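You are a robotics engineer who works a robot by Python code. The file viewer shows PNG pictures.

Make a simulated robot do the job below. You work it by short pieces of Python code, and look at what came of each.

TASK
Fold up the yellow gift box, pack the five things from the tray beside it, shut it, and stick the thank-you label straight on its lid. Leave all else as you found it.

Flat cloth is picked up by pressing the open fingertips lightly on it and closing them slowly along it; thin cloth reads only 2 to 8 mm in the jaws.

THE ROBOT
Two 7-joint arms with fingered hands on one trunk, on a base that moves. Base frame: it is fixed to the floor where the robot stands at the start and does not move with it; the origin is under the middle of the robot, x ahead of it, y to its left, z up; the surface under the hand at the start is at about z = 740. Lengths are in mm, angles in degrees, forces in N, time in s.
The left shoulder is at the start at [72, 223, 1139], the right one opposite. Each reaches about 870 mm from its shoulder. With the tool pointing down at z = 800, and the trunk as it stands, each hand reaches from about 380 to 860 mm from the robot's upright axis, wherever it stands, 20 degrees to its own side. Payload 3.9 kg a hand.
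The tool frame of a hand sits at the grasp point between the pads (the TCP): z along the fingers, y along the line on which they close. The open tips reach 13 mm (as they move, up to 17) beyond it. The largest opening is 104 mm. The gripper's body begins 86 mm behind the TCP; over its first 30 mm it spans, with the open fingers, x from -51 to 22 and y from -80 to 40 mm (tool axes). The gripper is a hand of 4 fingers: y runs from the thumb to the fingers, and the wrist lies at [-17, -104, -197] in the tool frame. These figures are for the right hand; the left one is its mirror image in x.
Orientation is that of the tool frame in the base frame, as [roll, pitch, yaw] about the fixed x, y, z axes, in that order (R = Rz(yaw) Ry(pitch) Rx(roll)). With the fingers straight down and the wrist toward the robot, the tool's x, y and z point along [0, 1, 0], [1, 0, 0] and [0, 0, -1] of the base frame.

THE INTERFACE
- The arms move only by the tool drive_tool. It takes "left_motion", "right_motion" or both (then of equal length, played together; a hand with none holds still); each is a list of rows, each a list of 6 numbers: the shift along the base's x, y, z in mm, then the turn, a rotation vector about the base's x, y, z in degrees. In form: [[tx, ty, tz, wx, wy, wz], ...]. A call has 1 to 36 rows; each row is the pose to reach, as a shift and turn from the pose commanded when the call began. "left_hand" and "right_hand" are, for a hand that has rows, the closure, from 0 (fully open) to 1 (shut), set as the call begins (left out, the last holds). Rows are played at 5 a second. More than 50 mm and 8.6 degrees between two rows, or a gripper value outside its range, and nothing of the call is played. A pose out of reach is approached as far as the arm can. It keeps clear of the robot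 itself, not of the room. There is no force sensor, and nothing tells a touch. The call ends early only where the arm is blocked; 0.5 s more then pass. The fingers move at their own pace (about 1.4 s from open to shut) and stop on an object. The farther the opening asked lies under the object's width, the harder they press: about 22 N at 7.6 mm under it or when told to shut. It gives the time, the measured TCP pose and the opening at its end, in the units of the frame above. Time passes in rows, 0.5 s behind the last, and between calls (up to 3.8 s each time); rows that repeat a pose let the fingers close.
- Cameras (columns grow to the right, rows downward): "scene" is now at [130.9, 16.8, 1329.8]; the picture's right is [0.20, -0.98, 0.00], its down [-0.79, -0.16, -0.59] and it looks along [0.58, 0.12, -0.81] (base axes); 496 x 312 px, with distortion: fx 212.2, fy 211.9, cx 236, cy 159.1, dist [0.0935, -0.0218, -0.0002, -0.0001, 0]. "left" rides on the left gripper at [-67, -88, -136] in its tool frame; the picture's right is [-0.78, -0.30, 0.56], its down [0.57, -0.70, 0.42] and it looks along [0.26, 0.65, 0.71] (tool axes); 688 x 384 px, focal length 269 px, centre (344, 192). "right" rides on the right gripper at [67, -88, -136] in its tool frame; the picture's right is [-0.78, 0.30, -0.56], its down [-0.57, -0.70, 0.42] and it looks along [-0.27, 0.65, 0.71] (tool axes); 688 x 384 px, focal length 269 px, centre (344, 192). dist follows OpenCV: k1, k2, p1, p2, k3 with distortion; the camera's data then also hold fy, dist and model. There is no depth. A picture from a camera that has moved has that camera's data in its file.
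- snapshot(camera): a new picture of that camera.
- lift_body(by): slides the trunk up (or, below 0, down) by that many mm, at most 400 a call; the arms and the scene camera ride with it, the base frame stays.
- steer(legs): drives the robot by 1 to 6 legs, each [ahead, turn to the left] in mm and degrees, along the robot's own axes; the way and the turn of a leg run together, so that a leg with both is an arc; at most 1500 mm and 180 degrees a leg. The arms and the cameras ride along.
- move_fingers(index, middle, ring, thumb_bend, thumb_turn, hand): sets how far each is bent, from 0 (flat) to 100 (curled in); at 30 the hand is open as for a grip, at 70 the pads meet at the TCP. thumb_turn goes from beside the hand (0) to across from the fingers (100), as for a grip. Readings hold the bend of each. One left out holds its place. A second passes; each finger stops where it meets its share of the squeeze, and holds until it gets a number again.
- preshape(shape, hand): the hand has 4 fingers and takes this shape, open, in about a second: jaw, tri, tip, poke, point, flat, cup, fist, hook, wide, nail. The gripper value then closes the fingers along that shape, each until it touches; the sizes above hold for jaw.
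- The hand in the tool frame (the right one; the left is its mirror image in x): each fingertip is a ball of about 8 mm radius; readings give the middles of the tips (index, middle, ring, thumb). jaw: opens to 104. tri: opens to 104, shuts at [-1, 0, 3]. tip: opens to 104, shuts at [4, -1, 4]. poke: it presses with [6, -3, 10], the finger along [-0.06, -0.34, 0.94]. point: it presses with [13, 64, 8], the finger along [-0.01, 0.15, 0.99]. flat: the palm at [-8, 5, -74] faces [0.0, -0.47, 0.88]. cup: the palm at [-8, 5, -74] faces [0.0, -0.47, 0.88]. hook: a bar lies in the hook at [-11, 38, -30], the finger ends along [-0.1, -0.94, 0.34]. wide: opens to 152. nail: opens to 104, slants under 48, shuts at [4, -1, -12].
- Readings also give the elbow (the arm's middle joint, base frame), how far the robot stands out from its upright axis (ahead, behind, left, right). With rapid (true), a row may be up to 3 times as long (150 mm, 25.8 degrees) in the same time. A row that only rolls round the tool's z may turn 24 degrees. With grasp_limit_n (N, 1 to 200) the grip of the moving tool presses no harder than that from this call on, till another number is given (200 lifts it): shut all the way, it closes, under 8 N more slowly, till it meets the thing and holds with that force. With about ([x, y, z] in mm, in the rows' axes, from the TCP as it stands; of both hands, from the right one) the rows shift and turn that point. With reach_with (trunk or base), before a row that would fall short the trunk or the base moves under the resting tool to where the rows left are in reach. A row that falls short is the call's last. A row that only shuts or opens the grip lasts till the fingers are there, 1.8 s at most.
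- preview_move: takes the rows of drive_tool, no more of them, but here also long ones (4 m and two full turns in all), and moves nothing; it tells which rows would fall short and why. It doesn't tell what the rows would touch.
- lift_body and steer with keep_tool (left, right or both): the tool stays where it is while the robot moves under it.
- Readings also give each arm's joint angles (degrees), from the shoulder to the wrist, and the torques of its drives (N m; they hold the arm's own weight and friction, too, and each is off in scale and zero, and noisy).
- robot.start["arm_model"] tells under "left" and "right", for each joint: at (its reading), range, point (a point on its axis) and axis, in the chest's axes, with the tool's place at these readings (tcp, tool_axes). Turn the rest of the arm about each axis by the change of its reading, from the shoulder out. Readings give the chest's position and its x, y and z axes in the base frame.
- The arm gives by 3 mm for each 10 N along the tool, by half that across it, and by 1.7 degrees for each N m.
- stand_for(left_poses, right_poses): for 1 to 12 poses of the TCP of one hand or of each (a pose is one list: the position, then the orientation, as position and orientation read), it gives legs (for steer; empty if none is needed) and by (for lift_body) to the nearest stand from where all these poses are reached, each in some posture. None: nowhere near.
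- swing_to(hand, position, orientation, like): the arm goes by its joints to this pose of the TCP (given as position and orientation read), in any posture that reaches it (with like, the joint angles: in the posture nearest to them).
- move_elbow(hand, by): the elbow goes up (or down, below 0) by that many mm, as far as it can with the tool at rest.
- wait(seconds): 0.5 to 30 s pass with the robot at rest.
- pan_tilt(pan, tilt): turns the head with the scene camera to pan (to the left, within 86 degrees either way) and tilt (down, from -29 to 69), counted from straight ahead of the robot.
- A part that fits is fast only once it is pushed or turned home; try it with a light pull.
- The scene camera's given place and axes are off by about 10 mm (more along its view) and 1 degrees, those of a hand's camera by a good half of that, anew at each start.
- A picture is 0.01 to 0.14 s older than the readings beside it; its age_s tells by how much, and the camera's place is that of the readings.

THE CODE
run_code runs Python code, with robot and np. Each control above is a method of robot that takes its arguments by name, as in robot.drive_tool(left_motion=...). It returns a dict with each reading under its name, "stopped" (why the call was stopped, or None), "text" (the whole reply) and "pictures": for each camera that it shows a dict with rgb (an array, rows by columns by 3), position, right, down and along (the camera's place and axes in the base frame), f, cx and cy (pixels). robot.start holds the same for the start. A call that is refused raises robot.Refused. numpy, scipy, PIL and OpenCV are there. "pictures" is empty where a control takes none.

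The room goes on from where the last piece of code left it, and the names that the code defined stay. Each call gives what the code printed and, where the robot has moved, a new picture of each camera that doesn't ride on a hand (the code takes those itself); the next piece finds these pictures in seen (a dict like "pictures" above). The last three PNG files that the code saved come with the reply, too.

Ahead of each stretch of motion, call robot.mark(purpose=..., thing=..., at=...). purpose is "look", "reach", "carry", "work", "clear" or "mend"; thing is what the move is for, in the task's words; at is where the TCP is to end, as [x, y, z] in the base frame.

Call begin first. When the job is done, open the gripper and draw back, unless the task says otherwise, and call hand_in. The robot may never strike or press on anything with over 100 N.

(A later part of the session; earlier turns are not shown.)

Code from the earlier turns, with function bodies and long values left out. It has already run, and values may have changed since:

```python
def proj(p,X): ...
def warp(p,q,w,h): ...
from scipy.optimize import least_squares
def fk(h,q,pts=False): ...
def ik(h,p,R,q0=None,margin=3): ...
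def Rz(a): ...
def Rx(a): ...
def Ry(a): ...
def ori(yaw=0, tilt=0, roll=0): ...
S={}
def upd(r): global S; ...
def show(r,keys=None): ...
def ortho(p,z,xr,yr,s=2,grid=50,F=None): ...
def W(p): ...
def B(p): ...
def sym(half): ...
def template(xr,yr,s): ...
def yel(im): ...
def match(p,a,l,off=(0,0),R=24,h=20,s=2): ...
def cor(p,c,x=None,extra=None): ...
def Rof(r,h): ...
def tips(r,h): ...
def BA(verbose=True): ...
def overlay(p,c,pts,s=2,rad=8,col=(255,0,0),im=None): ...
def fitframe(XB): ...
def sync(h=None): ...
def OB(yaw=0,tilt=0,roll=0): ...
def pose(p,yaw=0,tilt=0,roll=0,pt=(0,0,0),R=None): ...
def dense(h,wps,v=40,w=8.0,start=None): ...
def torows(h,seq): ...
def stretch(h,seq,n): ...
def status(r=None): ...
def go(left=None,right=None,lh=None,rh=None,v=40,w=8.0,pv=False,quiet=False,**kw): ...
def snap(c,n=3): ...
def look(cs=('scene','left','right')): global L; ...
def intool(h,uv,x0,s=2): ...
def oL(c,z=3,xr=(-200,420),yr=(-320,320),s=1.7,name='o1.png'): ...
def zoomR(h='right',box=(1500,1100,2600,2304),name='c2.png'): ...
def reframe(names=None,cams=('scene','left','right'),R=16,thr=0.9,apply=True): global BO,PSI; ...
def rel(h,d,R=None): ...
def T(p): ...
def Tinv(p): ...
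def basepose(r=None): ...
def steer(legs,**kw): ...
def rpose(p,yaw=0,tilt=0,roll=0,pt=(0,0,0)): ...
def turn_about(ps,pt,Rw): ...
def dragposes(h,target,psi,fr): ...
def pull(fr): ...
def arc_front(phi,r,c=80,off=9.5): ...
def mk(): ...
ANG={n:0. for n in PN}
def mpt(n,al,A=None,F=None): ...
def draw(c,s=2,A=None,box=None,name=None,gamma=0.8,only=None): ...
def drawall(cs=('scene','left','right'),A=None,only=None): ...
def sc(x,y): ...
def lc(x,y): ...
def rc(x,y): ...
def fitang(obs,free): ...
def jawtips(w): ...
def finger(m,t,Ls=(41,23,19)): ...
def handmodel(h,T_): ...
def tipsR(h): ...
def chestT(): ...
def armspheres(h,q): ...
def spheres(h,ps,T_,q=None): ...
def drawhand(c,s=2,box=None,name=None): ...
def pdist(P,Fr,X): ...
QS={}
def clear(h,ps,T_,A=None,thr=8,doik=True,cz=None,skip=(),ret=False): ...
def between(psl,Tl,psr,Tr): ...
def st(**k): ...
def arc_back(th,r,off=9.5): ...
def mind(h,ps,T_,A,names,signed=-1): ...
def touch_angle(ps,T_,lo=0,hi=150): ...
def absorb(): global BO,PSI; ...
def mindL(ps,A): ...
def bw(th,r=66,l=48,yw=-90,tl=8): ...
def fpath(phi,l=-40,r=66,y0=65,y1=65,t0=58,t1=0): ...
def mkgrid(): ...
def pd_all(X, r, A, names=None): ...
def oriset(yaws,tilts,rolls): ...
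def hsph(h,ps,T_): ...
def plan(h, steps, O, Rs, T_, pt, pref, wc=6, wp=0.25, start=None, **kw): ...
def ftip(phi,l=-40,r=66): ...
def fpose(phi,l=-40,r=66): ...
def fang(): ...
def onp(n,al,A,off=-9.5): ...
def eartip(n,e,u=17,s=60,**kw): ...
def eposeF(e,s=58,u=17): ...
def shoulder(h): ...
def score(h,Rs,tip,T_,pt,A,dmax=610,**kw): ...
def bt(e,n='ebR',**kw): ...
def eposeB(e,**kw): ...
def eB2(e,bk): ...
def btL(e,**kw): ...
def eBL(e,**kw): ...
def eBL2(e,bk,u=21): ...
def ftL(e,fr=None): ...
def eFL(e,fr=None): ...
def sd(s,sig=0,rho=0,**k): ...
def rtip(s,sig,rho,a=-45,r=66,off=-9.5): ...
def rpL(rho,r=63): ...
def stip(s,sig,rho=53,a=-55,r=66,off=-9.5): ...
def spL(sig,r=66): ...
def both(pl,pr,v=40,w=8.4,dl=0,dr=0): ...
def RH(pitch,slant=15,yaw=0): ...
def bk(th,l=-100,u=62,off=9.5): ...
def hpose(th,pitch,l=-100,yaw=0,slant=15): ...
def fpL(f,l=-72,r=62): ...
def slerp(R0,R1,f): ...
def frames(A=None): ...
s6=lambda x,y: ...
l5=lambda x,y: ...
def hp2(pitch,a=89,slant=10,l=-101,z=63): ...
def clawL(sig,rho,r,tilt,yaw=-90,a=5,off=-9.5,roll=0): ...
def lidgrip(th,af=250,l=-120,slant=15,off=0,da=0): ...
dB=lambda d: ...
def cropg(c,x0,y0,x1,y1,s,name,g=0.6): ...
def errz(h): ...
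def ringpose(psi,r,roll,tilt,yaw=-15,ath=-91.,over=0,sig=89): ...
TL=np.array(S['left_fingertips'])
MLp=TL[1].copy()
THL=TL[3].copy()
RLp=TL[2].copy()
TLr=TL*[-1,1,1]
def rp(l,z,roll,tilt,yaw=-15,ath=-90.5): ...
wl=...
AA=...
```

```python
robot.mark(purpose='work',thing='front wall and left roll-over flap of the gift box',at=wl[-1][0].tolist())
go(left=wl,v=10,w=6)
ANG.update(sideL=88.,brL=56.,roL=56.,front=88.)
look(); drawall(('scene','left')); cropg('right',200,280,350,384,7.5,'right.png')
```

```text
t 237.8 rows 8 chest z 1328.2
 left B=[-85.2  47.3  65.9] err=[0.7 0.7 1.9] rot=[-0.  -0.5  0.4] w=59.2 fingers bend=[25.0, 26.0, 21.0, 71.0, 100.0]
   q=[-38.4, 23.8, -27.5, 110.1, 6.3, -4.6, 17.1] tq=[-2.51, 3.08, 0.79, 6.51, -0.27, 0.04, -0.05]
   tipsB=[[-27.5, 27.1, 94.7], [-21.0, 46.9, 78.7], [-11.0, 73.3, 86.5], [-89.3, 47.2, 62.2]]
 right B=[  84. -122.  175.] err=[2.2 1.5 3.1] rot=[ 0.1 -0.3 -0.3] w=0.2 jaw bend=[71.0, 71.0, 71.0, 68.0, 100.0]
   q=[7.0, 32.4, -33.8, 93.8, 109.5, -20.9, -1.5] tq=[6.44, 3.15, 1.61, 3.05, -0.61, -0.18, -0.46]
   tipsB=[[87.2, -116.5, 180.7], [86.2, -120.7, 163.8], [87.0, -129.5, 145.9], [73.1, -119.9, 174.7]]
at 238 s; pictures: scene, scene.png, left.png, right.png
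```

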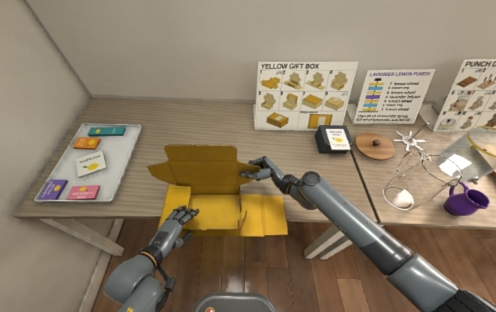

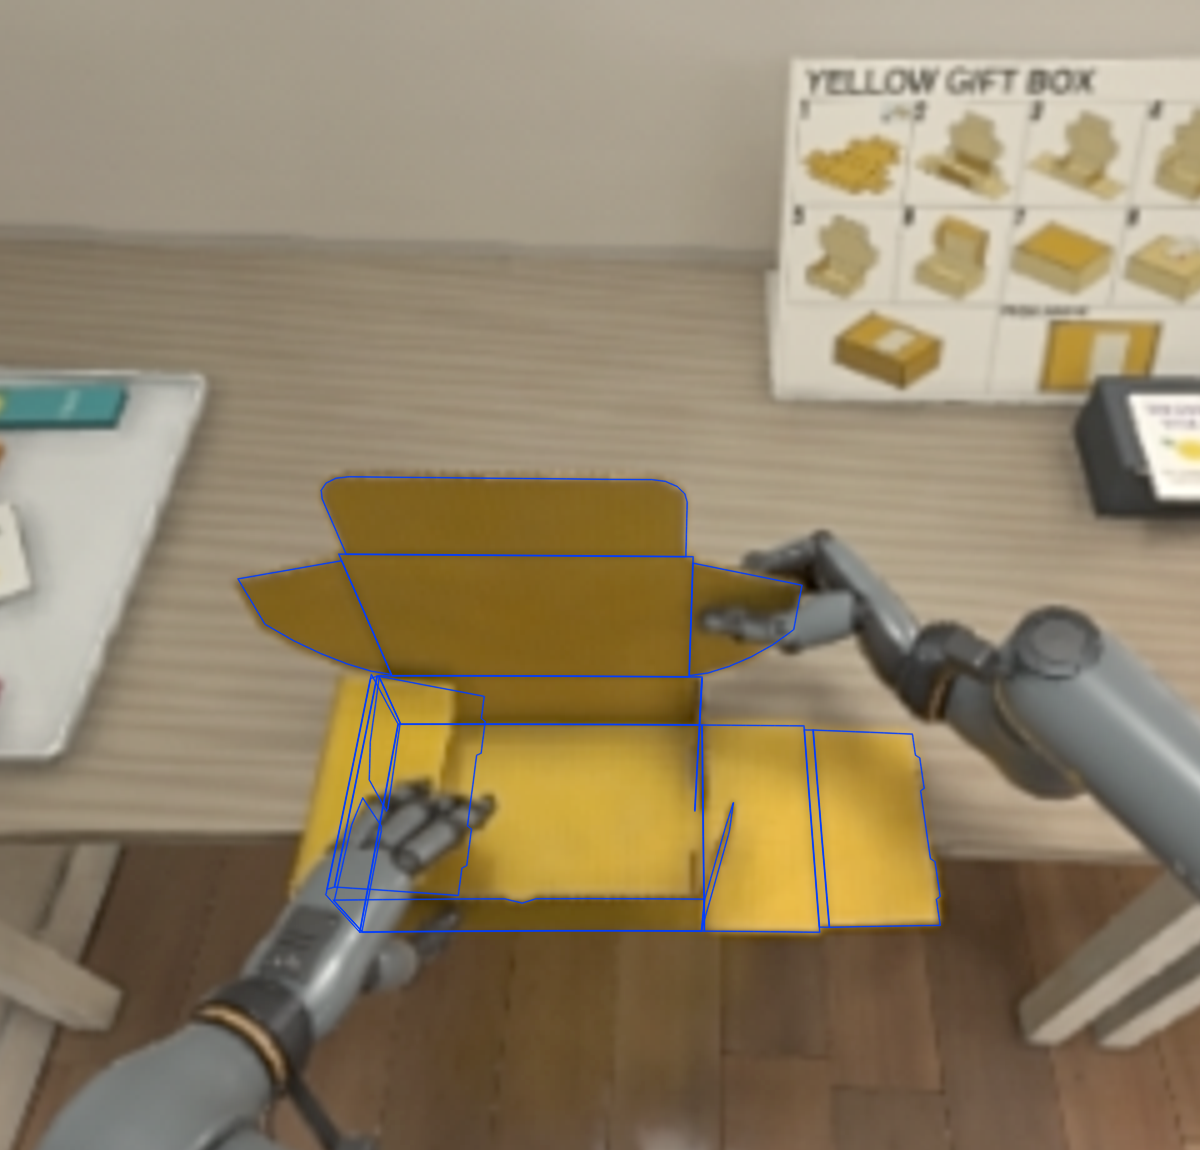

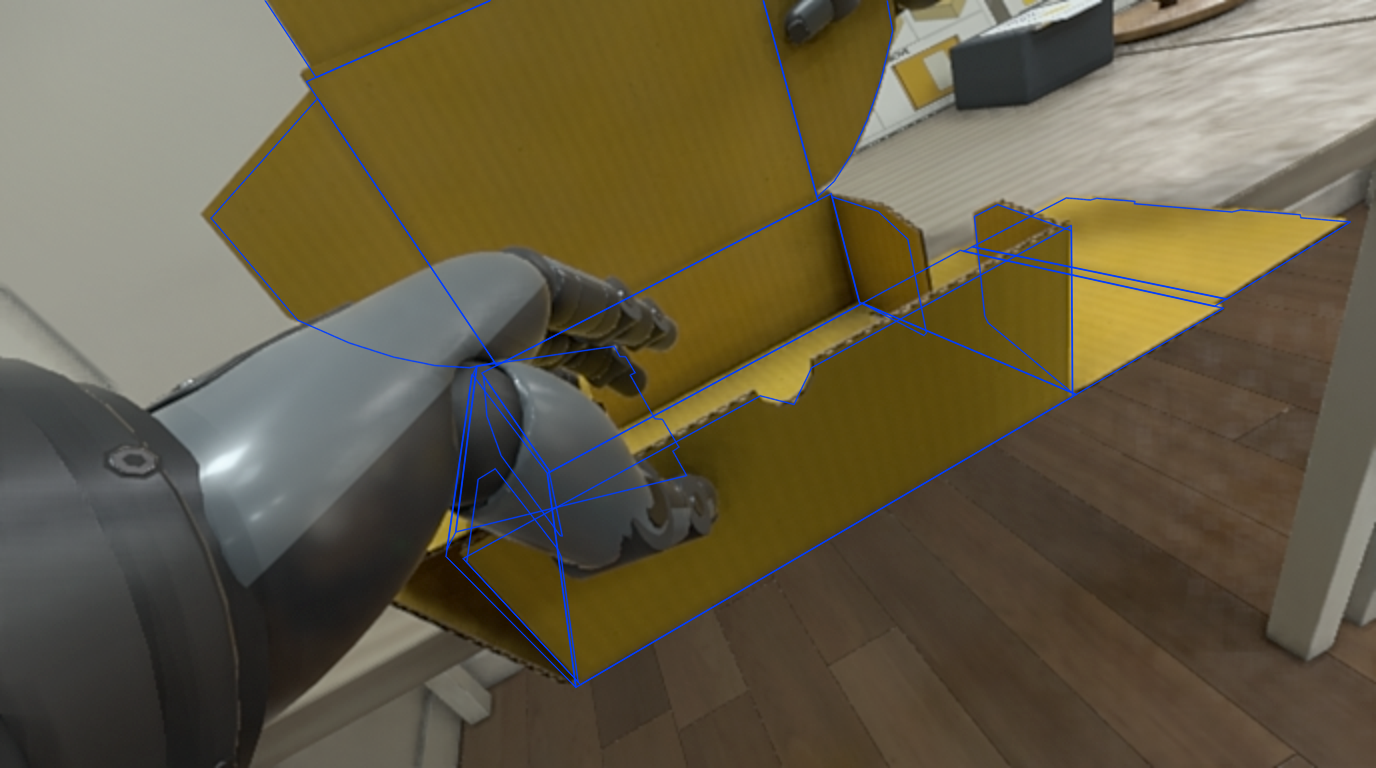

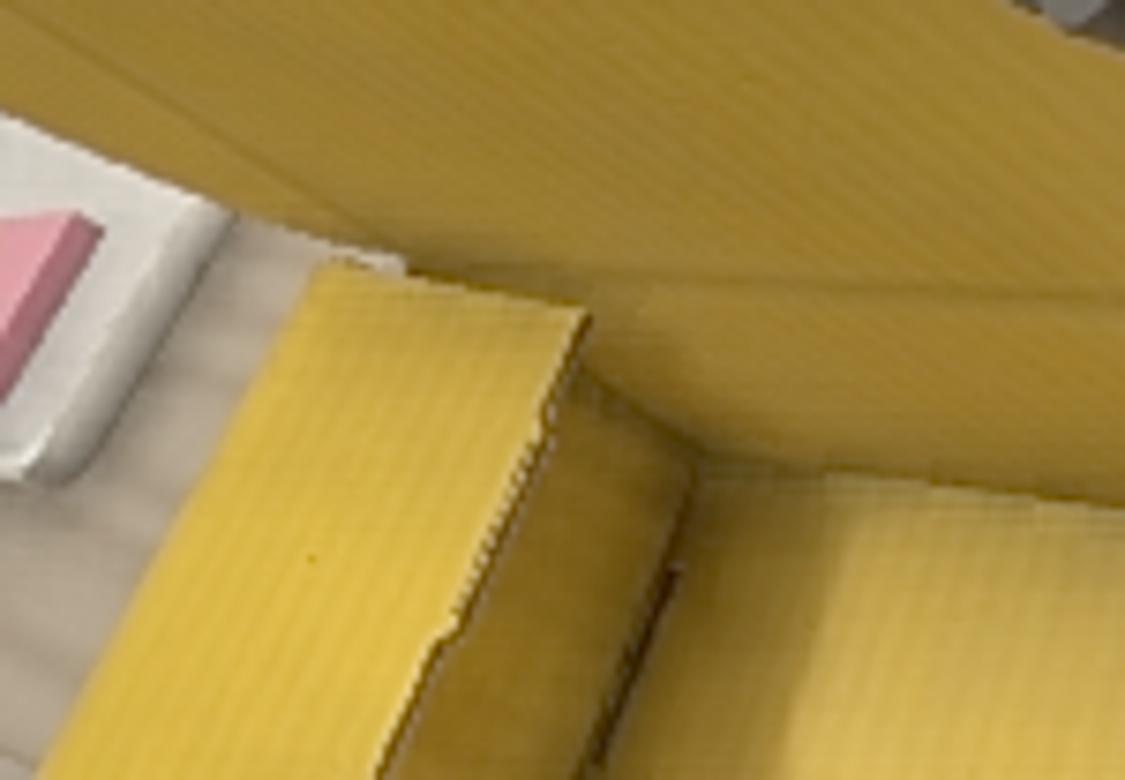

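```python
ps=rp(80,98,-28,27)
robot.mark(purpose='mend',thing='left side wall and roll-over flap of the gift box',at=ps[0].tolist())
go(left=[ps],v=10,w=6,quiet=True)
upd(robot.move_fingers(hand='left',index=26,middle=0,ring=24)); status(); print(np.array(S['left_fingertips']))
ANG.update(sideL=68.,brL=53.,roL=53.)
look(); drawall(('scene','left')); cropg('right',200,280,350,384,7.5,'right.png')
```

```text
left B=[-87.2  47.4  85.7] err=[-1.3 -1.7  0.9] rot=[ 0.1 -0.  -0. ] w=56.6 fingers bend=[26.0, 2.0, 21.0, 72.0, 100.0]
   q=[-37.3, 31.8, -29.3, 110.5, 15.4, 4.6, 24.2] tq=[-0.99, 3.92, 2.51, 7.99, -0.57, 0.84, -0.14]
   tipsB=[[-32.0, 34.8, 117.6], [4.9, 61.9, 134.7], [-13.8, 77.7, 101.1], [-91.7, 45.5, 82.2]]
 right B=[  84.3 -122.1  175. ] err=[2.5 1.4 3.1] rot=[ 0.1 -0.2 -0.2] w=0.2 jaw bend=[71.0, 71.0, 71.0, 68.0, 100.0]
   q=[7.1, 32.4, -33.8, 93.8, 109.5, -20.9, -1.5] tq=[6.26, 3.07, 1.59, 2.77, -0.65, -0.15, -0.47]
   tipsB=[[87.5, -116.6, 180.7], [86.5, -120.7, 163.8], [87.3, -129.6, 145.9], [73.5, -120.0, 174.7]]
[[-13.1  63.7  -0.3]
 [ 10.6 103.6 -15.7]
 [ 35.5  72.6  -3.6]
 [ -1.   -5.4   2.3]]
at 240 s; pictures: scene, scene.png, left.png, right.png
```

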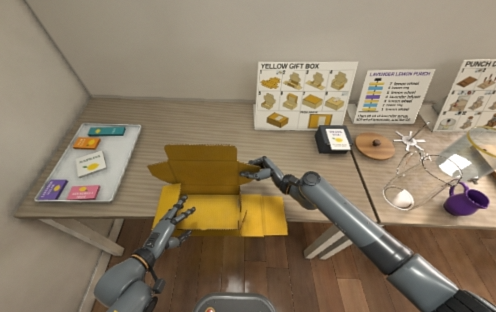

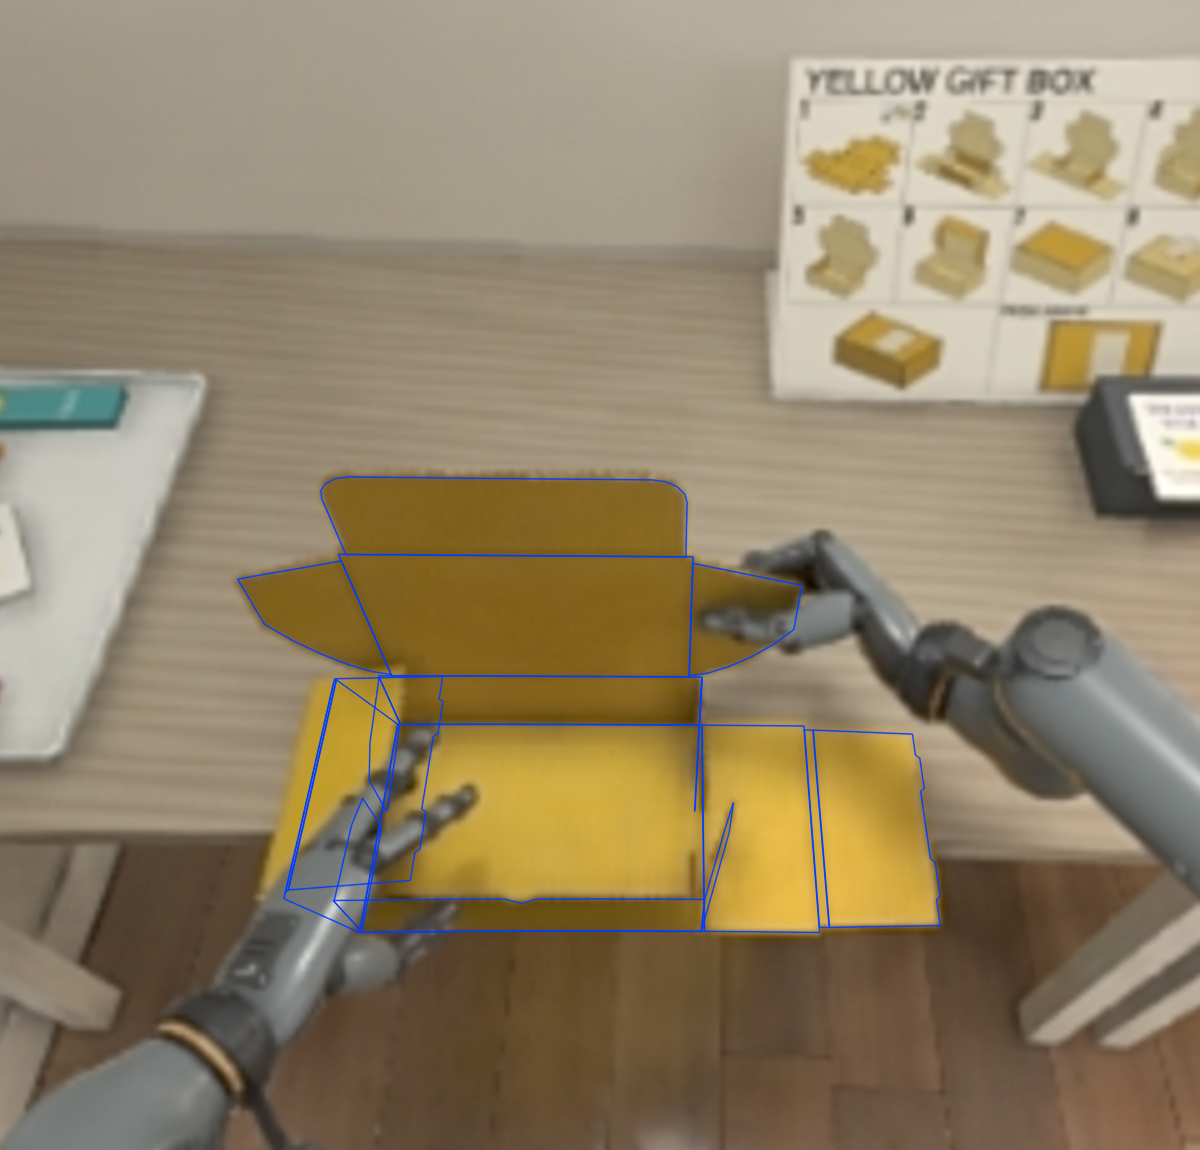

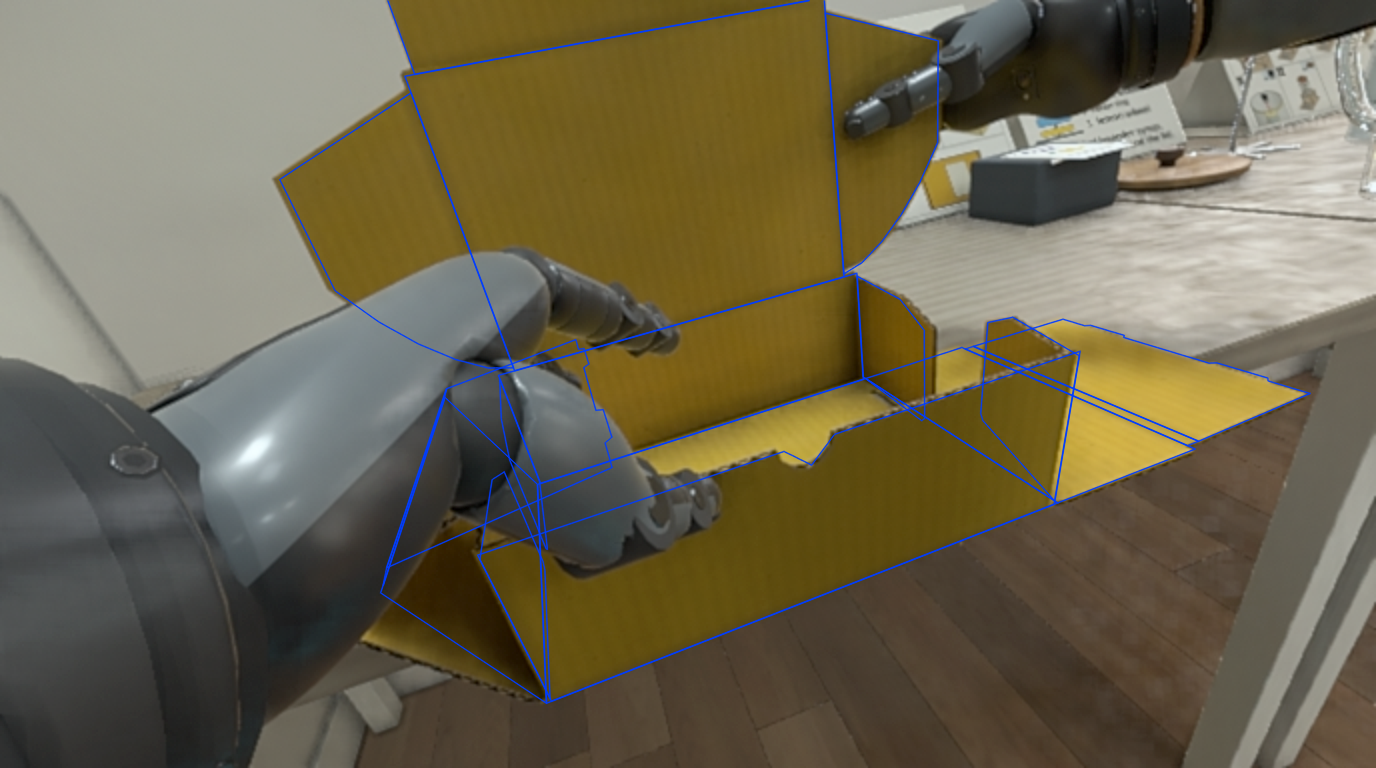

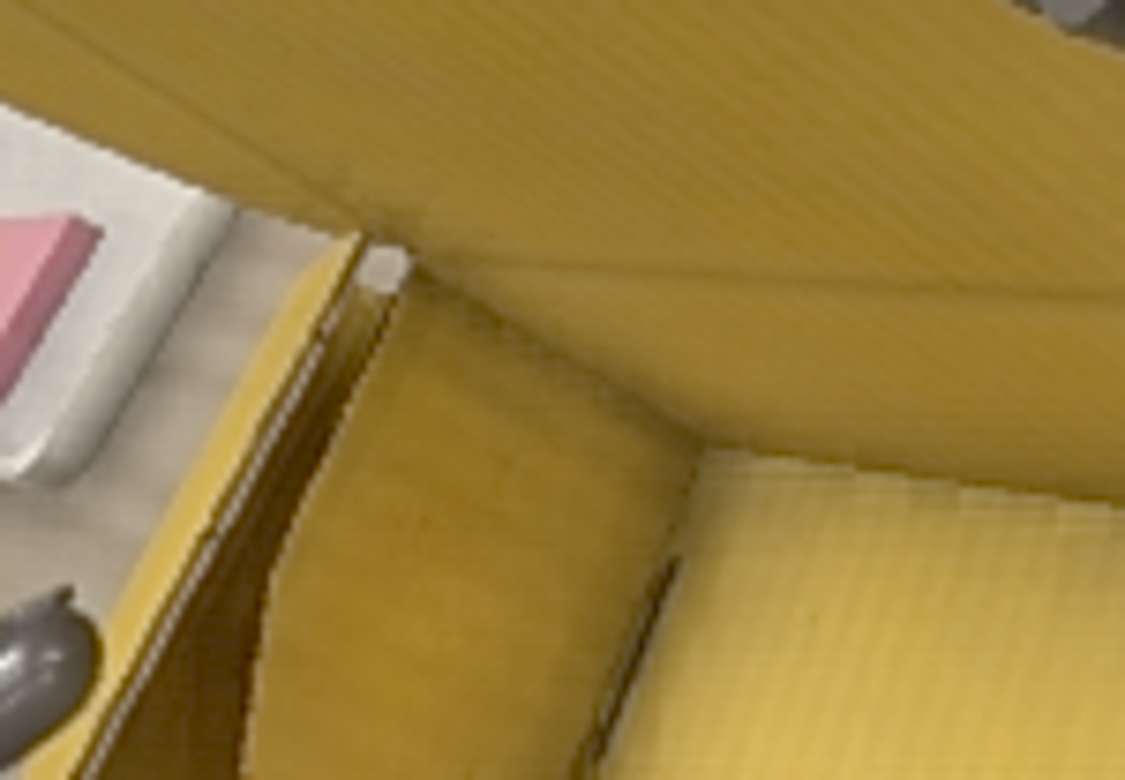

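```python
def fitsr(obs,s='L'):
    def f(x):
        A=sd(s,x[0],x[1]); F=frames(A); return np.concatenate([proj(cor(L[c],c),W(mpt(n,al,F=F)))[0]-uv for (c,uv),n,al in obs])
    r=least_squares(f,[ANG['side'+s],ANG['br'+s]+ANG['ro'+s]]); ANG.update(sd(s,*map(float,r.x))); print(r.x.round(1),r.fun.round(1))
fitsr([(sc(403,665),'roL',(73,286)),(('right',(248.3,310.9)),'roL',(73,286)),(sc(313,684),'sideL',(79,201)),(sc(258,897),'sideL',(-79,201)),(lc(362,638),'sideL',(-79,201))])
print(mpt('roL',(0,286)),mpt('roL',(0,208)))
TL=np.array(S['left_fingertips']); TL[1]=[10.5,105,-19]; THL=TL[3].copy(); RLp=TL[2].copy(); IXp=TL[0].copy(); TLr=TL*[-1,1,1]
print(clear('left',(np.array(S['left_position']),Rof(S,'left')),TLr,thr=10))
HM,HT=handmodel('left',TLr); HT=np.array(HT)
def seg2d(P,a,b):
    d=b-a; t=np.clip((P-a)@d/(d@d),0,1); return np.linalg.norm(P-a-t[:,None]*d,axis=1)
def solve3(sig,rho,x0,pref,wring=1.,rgap=0.3,ath=-90.3,wp=(.12,.08,.08),rmin=30,over=0):
    A=sd('L',sig,rho,front=89.); F=frames(A)
    h0,h1,h2,h3=[mpt(n,(0,l),F=F)[1:] for n,l in (('sideL',120),('sideL',201),('roL',208),('roL',286))]
    e=(h3-h2)/np.linalg.norm(h3-h2); nrm=-F['roL'][0][1:,2]
    iT=np.where(HT=='indexT')[0][-1]; tT=np.where(HT=='thumbT')[0][-1]; ring=np.isin(HT,['ringT','ringM'])
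    def ev(x):
        R=ori(*x[3:]); X=HM[:,:3]@R.T+x[:3]; rr=HM[:,3]; P=X[:,1:]
        da=np.maximum(np.abs(X[:,0])-79,0)
        ds=np.hypot(np.minimum(seg2d(P,h0,h1),seg2d(P,h1,h2)),da)-1.5-rr; dr=np.hypot(seg2d(P,h2,h3),da)-1.5-rr
        df=np.sqrt((X[:,0]+79.6)**2+np.maximum(X[:,2]-81,0)**2+np.maximum(np.abs(X[:,1])-119,0)**2)-1.5-rr
        return X,ds,dr,df
    def f(x):
        X,ds,dr,df=ev(x); ti=X[iT]; th=X[tT]; r=(ti[1:]-h2)@e; oth=~ring; oi=HT!='indexT'; ot=HT!='thumbT'
        return np.r_[((ti[1:]-h2)@nrm-9.5+over)*2,(ds[ring].min()-rgap)*2*wring,min(ds[ring].min()-min(rgap,0),0)*2,(th[0]-ath)*2,max(th[2]-68,0),max(40-th[2],0),max(th[1]-108,0),max(rmin-r,0)*.5,max(r-62,0),
          np.minimum(ds[oth]-5,0),np.minimum(dr[oi&(HT!='indexM')]-4,0)*np.where(ring[oi&(HT!='indexM')],.3,1),np.minimum(dr[HT=='indexM']-1,0),np.minimum(df[ot]-4,0),np.minimum(df[~ot],0),max(14-ti[2],0),(x[3:]-pref)*wp]
    s=least_squares(f,x0); X,ds,dr,df=ev(s.x); print(sig,rho,s.x.round(),'r',round((X[iT,1:]-h2)@e),'ringgap',ds[ring].min().round(1),'tips',(TL@ori(*s.x[3:]).T+s.x[:3]).round().tolist(),'cost',round(s.cost,1))
    return s.x
x=np.array([-86,110,70,10,25,-50.]); KF=[]
for sig,rho,pref,wr in [(53,95,(10,25,-50),1),(62,98,(10,25,-45),1),(72,100,(8,25,-38),1),(82,104,(5,24,-30),1),(88,112,(3,20,-18),1),(88.5,125,(0,15,-3),1),(89,140,(-5,8,10),1),(89,155,(-10,3,20),1),(89,168,(-15,0,27),1),(89,180,(-18,0,32),1)]:
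    x=solve3(sig,rho,x,np.array(pref,float),wr); KF.append((sig,rho,x))
```

```text
[56.8 99.9] [ 0.9  0.   0.7 -2.   0.8 -0.2  1.3  1.  -8.6 -6.9]
[  0.          91.49159077 107.67412373] [  0.         163.69016972  76.54377561]
ik0 el112 w3 front-thumbT:-0 roL-ringT:-7 roL-ringM:-7
53 95 [-88. 113.  70.  14.  31. -53.] r 35 ringgap 0.3 tips [[-40.0, 144.0, 100.0], [-25.0, 193.0, 104.0], [-42.0, 180.0, 66.0], [-90.0, 108.0, 67.0]] cost 0.3
62 98 [-87. 108.  71.  10.  27. -45.] r 33 ringgap 0.3 tips [[-33.0, 129.0, 100.0], [-13.0, 175.0, 109.0], [-34.0, 169.0, 71.0], [-90.0, 104.0, 68.0]] cost 0.0
72 100 [-87.  98.  70.   8.  25. -38.] r 32 ringgap 0.3 tips [[-31.0, 112.0, 99.0], [-7.0, 155.0, 112.0], [-30.0, 155.0, 74.0], [-90.0, 94.0, 67.0]] cost 0.0
82 104 [-87.  89.  64.   5.  24. -30.] r 31 ringgap 0.3 tips [[-29.0, 95.0, 94.0], [-2.0, 135.0, 111.0], [-26.0, 141.0, 75.0], [-90.0, 85.0, 61.0]] cost 0.0
88 112 [-86.  87.  60.   3.  20. -18.] r 32 ringgap 0.3 tips [[-26.0, 85.0, 85.0], [5.0, 119.0, 108.0], [-21.0, 133.0, 76.0], [-90.0, 85.0, 57.0]] cost 0.0
88.5 125 [-86.  96.  59.   0.  15.  -3.] r 33 ringgap 0.3 tips [[-24.0, 84.0, 76.0], [11.0, 109.0, 104.0], [-16.0, 133.0, 79.0], [-90.0, 95.0, 55.0]] cost 0.0
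89 140 [-85. 107.  60.  -5.   8.  10.] r 34 ringgap 0.3 tips [[-24.0, 87.0, 67.0], [16.0, 102.0, 95.0], [-11.0, 133.0, 79.0], [-90.0, 107.0, 57.0]] cost 0.0
89 155 [-85. 108.  57.  -1.   6.  27.] r 35 ringgap 0.3 tips [[-22.0, 92.0, 58.0], [17.0, 102.0, 89.0], [-13.0, 133.0, 83.0], [-90.0, 108.0, 54.0]] cost 0.8
89 168 [-85. 104.  70.  -5. -10.  51.] r 34 ringgap 0.3 tips [[-22.0, 98.0, 53.0], [22.0, 100.0, 79.0], [-10.0, 127.0, 92.0], [-90.0, 105.0, 68.0]] cost 3.0
89 180 [-85. 107.  69. -11. -17.  63.] r 34 ringgap 0.3 tips [[-23.0, 105.0, 49.0], [22.0, 102.0, 73.0], [-9.0, 125.0, 93.0], [-90.0, 108.0, 68.0]] cost 4.4
at 240 s; pictures: none, as the robot has not moved
```

```python
TL0=TL.copy()
def solve3(sig,rho,x0,pref,TLx,wring=1.,rgap=0.3,ath=-90.3,wp=(.12,.08,.08),rmin=30,over=0,lth=112):
    HM,HT=handmodel('left',TLx*[-1,1,1]); HT=np.array(HT)
    A=sd('L',sig,rho,front=89.); F=frames(A)
    h0,h1,h2,h3=[mpt(n,(0,l),F=F)[1:] for n,l in (('sideL',120),('sideL',201),('roL',208),('roL',286))]
    e=(h3-h2)/np.linalg.norm(h3-h2); nrm=-F['roL'][0][1:,2]
    iT=np.where(HT=='indexT')[0][-1]; tT=np.where(HT=='thumbT')[0][-1]; ring=np.isin(HT,['ringT','ringM'])
    def ev(x):
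        R=ori(*x[3:]); X=HM[:,:3]@R.T+x[:3]; rr=HM[:,3]; P=X[:,1:]
        da=np.maximum(np.abs(X[:,0])-79,0)
        ds=np.hypot(np.minimum(seg2d(P,h0,h1),seg2d(P,h1,h2)),da)-1.5-rr; dr=np.hypot(seg2d(P,h2,h3),da)-1.5-rr
        df=np.sqrt((X[:,0]+79.6)**2+np.maximum(X[:,2]-81,0)**2+np.maximum(np.abs(X[:,1])-119,0)**2)-1.5-rr
        return X,ds,dr,df
    def f(x):
        X,ds,dr,df=ev(x); ti=X[iT]; th=X[tT]; r=(ti[1:]-h2)@e; oth=~ring; oi=HT!='indexT'; ot=HT!='thumbT'
        return np.r_[((ti[1:]-h2)@nrm-9.5+over)*2,(ds[ring].min()-rgap)*2*wring,min(ds[ring].min()-min(rgap,0),0)*2,(th[0]-ath)*2,max(th[2]-68,0),max(38-th[2],0),max(th[1]-lth,0),max(rmin-r,0)*.5,max(r-62,0),
          np.minimum(ds[oth]-5,0),np.minimum(dr[oi&(HT!='indexM')]-4,0)*np.where(ring[oi&(HT!='indexM')],.3,1),np.minimum(dr[HT=='indexM']-1,0),np.minimum(df[ot]-4,0),np.minimum(df[~ot],0),max(14-ti[2],0),(x[3:]-pref)*wp]
    s=least_squares(f,x0); X,ds,dr,df=ev(s.x); print(sig,rho,s.x.round(),'r',round((X[iT,1:]-h2)@e),'ringgap',ds[ring].min().round(1),'tips',(TLx@ori(*s.x[3:]).T+s.x[:3]).round().tolist(),'cost',round(s.cost,1))
    return s.x
for ix,rg in (((-10.5,41,6),None),((-9,28,6),None),((-10.5,41,6),(38,85,-15))):
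    TL2=TL0.copy(); TL2[0]=ix
    if rg: TL2[2]=rg
    x=KF[5][2]; print(ix,rg)
    for sig,rho,pref in [(88.5,140,(0,15,-3)),(89,155,(-5,10,8)),(89,168,(-10,8,16)),(89,180,(-15,5,24))]:
        x=solve3(sig,rho,x,np.array(pref,float),TL2,rmin=42)
```

```text
(-10.5, 41, 6) None
88.5 140 [-87.  88.  46.   2.  27. -11.] r 41 ringgap 0.2 tips [[-47.0, 82.0, 61.0], [-3.0, 114.0, 108.0], [-25.0, 133.0, 75.0], [-90.0, 86.0, 42.0]] cost 0.9
89 155 [-86. 103.  45.  -5.  17.   0.] r 42 ringgap 0.3 tips [[-46.0, 89.0, 51.0], [10.0, 104.0, 94.0], [-14.0, 132.0, 70.0], [-90.0, 102.0, 42.0]] cost 0.4
89 168 [-86. 112.  43.  -5.  15.  13.] r 42 ringgap 0.3 tips [[-46.0, 97.0, 45.0], [10.0, 102.0, 90.0], [-14.0, 135.0, 73.0], [-90.0, 112.0, 39.0]] cost 0.4
89 180 [-86. 111.  49.   6.  13.  40.] r 39 ringgap 0.1 tips [[-44.0, 105.0, 44.0], [14.0, 102.0, 87.0], [-18.0, 132.0, 87.0], [-91.0, 112.0, 46.0]] cost 6.8
(-9, 28, 6) None
88.5 140 [-87.  91.  51.  -1.  32.  -1.] r 41 ringgap 0.3 tips [[-60.0, 82.0, 61.0], [-8.0, 102.0, 123.0], [-27.0, 126.0, 92.0], [-90.0, 90.0, 46.0]] cost 1.2
89 155 [-86.  93.  53.   9.  14.  12.] r 41 ringgap 0.3 tips [[-56.0, 89.0, 52.0], [10.0, 110.0, 98.0], [-22.0, 134.0, 81.0], [-90.0, 92.0, 49.0]] cost 2.0
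89 168 [-86. 111.  44. -10.  16.   4.] r 42 ringgap 0.2 tips [[-59.0, 97.0, 45.0], [9.0, 101.0, 92.0], [-12.0, 132.0, 70.0], [-90.0, 111.0, 40.0]] cost 1.1
89 180 [-85. 113.  56.  -5.   0.  28.] r 37 ringgap -0.5 tips [[-58.0, 105.0, 47.0], [19.0, 103.0, 78.0], [-10.0, 135.0, 76.0], [-91.0, 113.0, 54.0]] cost 11.0
(-10.5, 41, 6) (38, 85, -15)
88.5 140 [-86.  92.  50.  -3.  20.  -3.] r 44 ringgap 0.3 tips [[-46.0, 80.0, 59.0], [7.0, 101.0, 103.0], [-9.0, 129.0, 91.0], [-90.0, 91.0, 46.0]] cost 0.1
89 155 [-86. 104.  48.  -5.  16.  10.] r 42 ringgap 0.3 tips [[-46.0, 89.0, 51.0], [10.0, 97.0, 96.0], [-6.0, 127.0, 92.0], [-90.0, 104.0, 44.0]] cost 0.1
89 168 [-86. 112.  43.  -6.  13.  14.] r 43 ringgap 0.3 tips [[-46.0, 96.0, 44.0], [12.0, 101.0, 87.0], [-4.0, 132.0, 86.0], [-90.0, 112.0, 39.0]] cost 0.3
89 180 [-85. 109.  53.   1.   2.  45.] r 41 ringgap 0.2 tips [[-44.0, 105.0, 43.0], [19.0, 102.0, 77.0], [-1.0, 124.0, 93.0], [-90.0, 109.0, 51.0]] cost 3.9
at 240 s; pictures: none, as the robot has not moved
```

```python
def xp(x,d=(0,0,0)): return pose(np.array(x[:3])+d,*x[3:])
xs=solve3(51,82,KF[0][2],np.array([16,30,-56.]),TL0,rgap=4,lth=106)
w0=[pose((-22,83,130),-9,27,-35,pt=RLp),pose((-42,116,158),1,29,-45,pt=RLp),pose((-62,172,140),11,31,-55,pt=RLp),xp(xs,(-23,8,24)),xp(xs,(-21,1,2)),xp(xs)]
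Ar=sd('L',52,72,front=75.)
QS.clear()
for ps in dense('left',w0,25,8): print(B(ps[0]).round(),B(TL0@ps[1].T+ps[0]).round().tolist(),clear('left',ps,TLr,Ar,thr=10),QS['left'].round())
w1=[xp(k[2]) for k in KF[1:6]]
go(left=w0+w1,pv=True);
```

```text
51 82 [-90. 112.  70.  19.  43. -57.] r 36 ringgap 4.0 tips [[-55.0, 154.0, 105.0], [-54.0, 205.0, 108.0], [-62.0, 188.0, 69.0], [-90.0, 106.0, 68.0]] cost 0.6
[-89.  46. 103.] [[-33.0, 39.0, 135.0], [3.0, 71.0, 152.0], [-17.0, 81.0, 115.0], [-93.0, 44.0, 99.0]] ik0 el114 w4 roL+ringP:7 roL-palm:8 [-40.  30. -28. 114.  16.   4.  25.]
[-92.  44. 121.] [[-35.0, 41.0, 152.0], [-1.0, 75.0, 168.0], [-22.0, 83.0, 130.0], [-96.0, 41.0, 118.0]] ik0 el117 w3  [-43.  28. -27. 117.  17.   3.  27.]
[-97.  53. 138.] [[-41.0, 59.0, 170.0], [-11.0, 98.0, 183.0], [-32.0, 100.0, 144.0], [-101.0, 50.0, 135.0]] ik0 el120 w5  [-48.  26. -25. 120.  18.   5.  28.]
[-103.   63.  156.] [[-47.0, 76.0, 187.0], [-21.0, 119.0, 196.0], [-42.0, 116.0, 158.0], [-106.0, 59.0, 153.0]] ik0 el123 w7  [-52.  23. -24. 123.  20.   7.  30.]
[-107.   85.  151.] [[-54.0, 107.0, 182.0], [-32.0, 153.0, 187.0], [-52.0, 144.0, 149.0], [-110.0, 81.0, 149.0]] ik0 el120 w13  [-53.  22. -22. 120.  23.  13.  33.]
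[-111.  108.  146.] [[-61.0, 138.0, 176.0], [-44.0, 186.0, 178.0], [-62.0, 172.0, 140.0], [-114.0, 103.0, 144.0]] ik0 el117 w19  [-53.  21. -21. 117.  26.  19.  36.]
[-112.  112.  129.] [[-66.0, 146.0, 160.0], [-55.0, 196.0, 163.0], [-69.0, 181.0, 125.0], [-114.0, 107.0, 127.0]] ik0 el112 w24  [-52.  15. -21. 112.  27.  24.  33.]
[-112.  116.  111.] [[-72.0, 155.0, 145.0], [-66.0, 205.0, 148.0], [-77.0, 188.0, 109.0], [-113.0, 110.0, 109.0]] ik0 el106 w30  [-51.  10. -21. 106.  28.  30.  30.]
[-113.  120.   94.] [[-78.0, 162.0, 129.0], [-77.0, 213.0, 132.0], [-85.0, 196.0, 93.0], [-113.0, 114.0, 92.0]] ik0 el100 w37 front-thumbT:9 [-49.   6. -21. 100.  29.  37.  29.]
[-111.  113.   72.] [[-76.0, 155.0, 107.0], [-75.0, 206.0, 110.0], [-83.0, 189.0, 71.0], [-111.0, 107.0, 70.0]] ik0 el94 w40 front-thumbT:3 efL+thumbT:8 sideL-ringT:9 brL-ringT:9 roL-indexT:-4 roL-ringT:9 [-45.   5. -21.  94.  30.  40.  29.]
[-90. 112.  70.] [[-55.0, 154.0, 105.0], [-54.0, 205.0, 108.0], [-62.0, 188.0, 69.0], [-90.0, 106.0, 68.0]] ik0 el93 w38 front-thumbT:-7 front-thumbP:2 efL+thumbT:3 sideL-ringT:6 sideL-ringM:6 brL-ringT:5 brL-ringM:5 roL-indexT:-6 roL-ringT:5 [-43.   4. -20.  93.  30.  38.  28.]
23 rows: every row is in reach
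left fingertips at the last pose, as now bent (base frame): [[349.0, 468.0, 816.0], [386.0, 488.0, 840.0], [362.0, 516.0, 819.0], [284.0, 488.0, 796.0]]
at 240 s; pictures: scene
```

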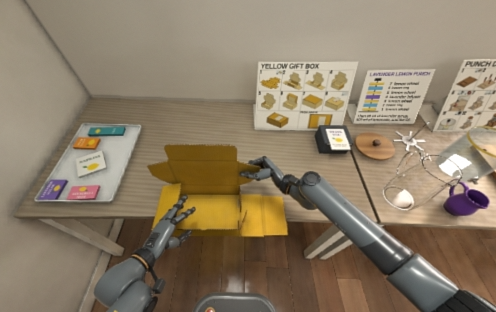

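```python
x0_=KF[0][2]
w0=[pose((-22,83,130),-9,27,-35,pt=RLp),pose((-42,116,158),1,29,-45,pt=RLp),pose((-60,168,140),11,30,-52,pt=RLp),xp(x0_,(-23,10,32)),xp(x0_,(-22,6,2)),xp(x0_,(-11,3,1))+(11,),xp(x0_,(0,0,0))+(11,)]
for ps in w0[2:]: print(B(ps[0]).round(),B(TL0@ps[1].T+ps[0]).round().tolist(),clear('left',ps,TLr,Ar,thr=10))
robot.mark(purpose='work',thing='left side wall and roll-over flap of the gift box',at=w1[3][0].tolist())
go(left=w0+[p+(14,) for p in w1[:4]],v=35)
ANG.update(sd('L',88.,112.,front=89.))
look(); drawall(('scene','left')); cropg('right',200,280,350,384,7.5,'right.png')
```

```text
[-110.  104.  144.] [[-59.0, 132.0, 174.0], [-42.0, 180.0, 178.0], [-60.0, 168.0, 140.0], [-112.0, 99.0, 142.0]] ik0 el118 w16 
[-111.  123.  102.] [[-63.0, 154.0, 132.0], [-48.0, 203.0, 136.0], [-65.0, 190.0, 98.0], [-113.0, 118.0, 99.0]] ik0 el108 w23 roL-indexT:9
[-110.  119.   72.] [[-62.0, 150.0, 102.0], [-47.0, 199.0, 106.0], [-64.0, 186.0, 68.0], [-112.0, 114.0, 69.0]] ik0 el100 w27 front-thumbT:4 efL+thumbT:5 sideL-ringT:5 sideL-ringM:10 brL-ringT:5 brL-ringM:8 roL+indexT:-8 roL-indexM:4
[-99. 116.  71.] [[-51.0, 147.0, 101.0], [-36.0, 196.0, 105.0], [-53.0, 183.0, 67.0], [-101.0, 111.0, 68.0]] ik0 el100 w26 front-thumbT:-6 efL+thumbT:-1 sideL-ringT:2 sideL-ringM:6 brL-ringT:2 brL-ringM:4 roL-indexT:-6 roL-indexM:1
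[-88. 113.  70.] [[-40.0, 144.0, 100.0], [-25.0, 193.0, 104.0], [-42.0, 180.0, 66.0], [-90.0, 108.0, 67.0]] ik0 el99 w24 front-thumbT:-7 front-thumbP:1 efL+thumbT:1 efL+thumbP:5 sideL-ringT:-1 sideL-ringM:3 brL-ringT:-1 brL-ringM:1 roL-indexT:-9 roL-indexM:-2
t 244.7 rows 20 chest z 1328.1
 left B=[-88.1  87.7  60.7] err=[-2.   0.3  0.5] rot=[-0.3 -0.  -0. ] w=56.8 fingers bend=[25.0, 0.0, 24.0, 73.0, 100.0]
   q=[-45.4, 5.7, -18.1, 110.9, 4.5, -8.0, 12.4] tq=[-1.88, 1.16, 0.21, 7.38, -0.47, 0.79, -0.06]
   tipsB=[[-27.7, 85.8, 85.2], [3.4, 119.8, 108.9], [-27.4, 133.6, 73.8], [-93.0, 84.6, 58.4]]
 right B=[  84.2 -122.2  174.9] err=[2.4 1.3 3. ] rot=[ 0.  -0.2 -0.3] w=0.2 jaw bend=[71.0, 71.0, 71.0, 68.0, 100.0]
   q=[7.1, 32.5, -33.8, 93.8, 109.5, -20.8, -1.4] tq=[6.14, 3.2, 1.83, 3.02, -0.52, -0.23, -0.46]
   tipsB=[[87.4, -116.7, 180.6], [86.4, -120.8, 163.7], [87.2, -129.8, 145.8], [73.4, -120.1, 174.6]]
at 245 s; pictures: scene, scene.png, left.png, right.png
```

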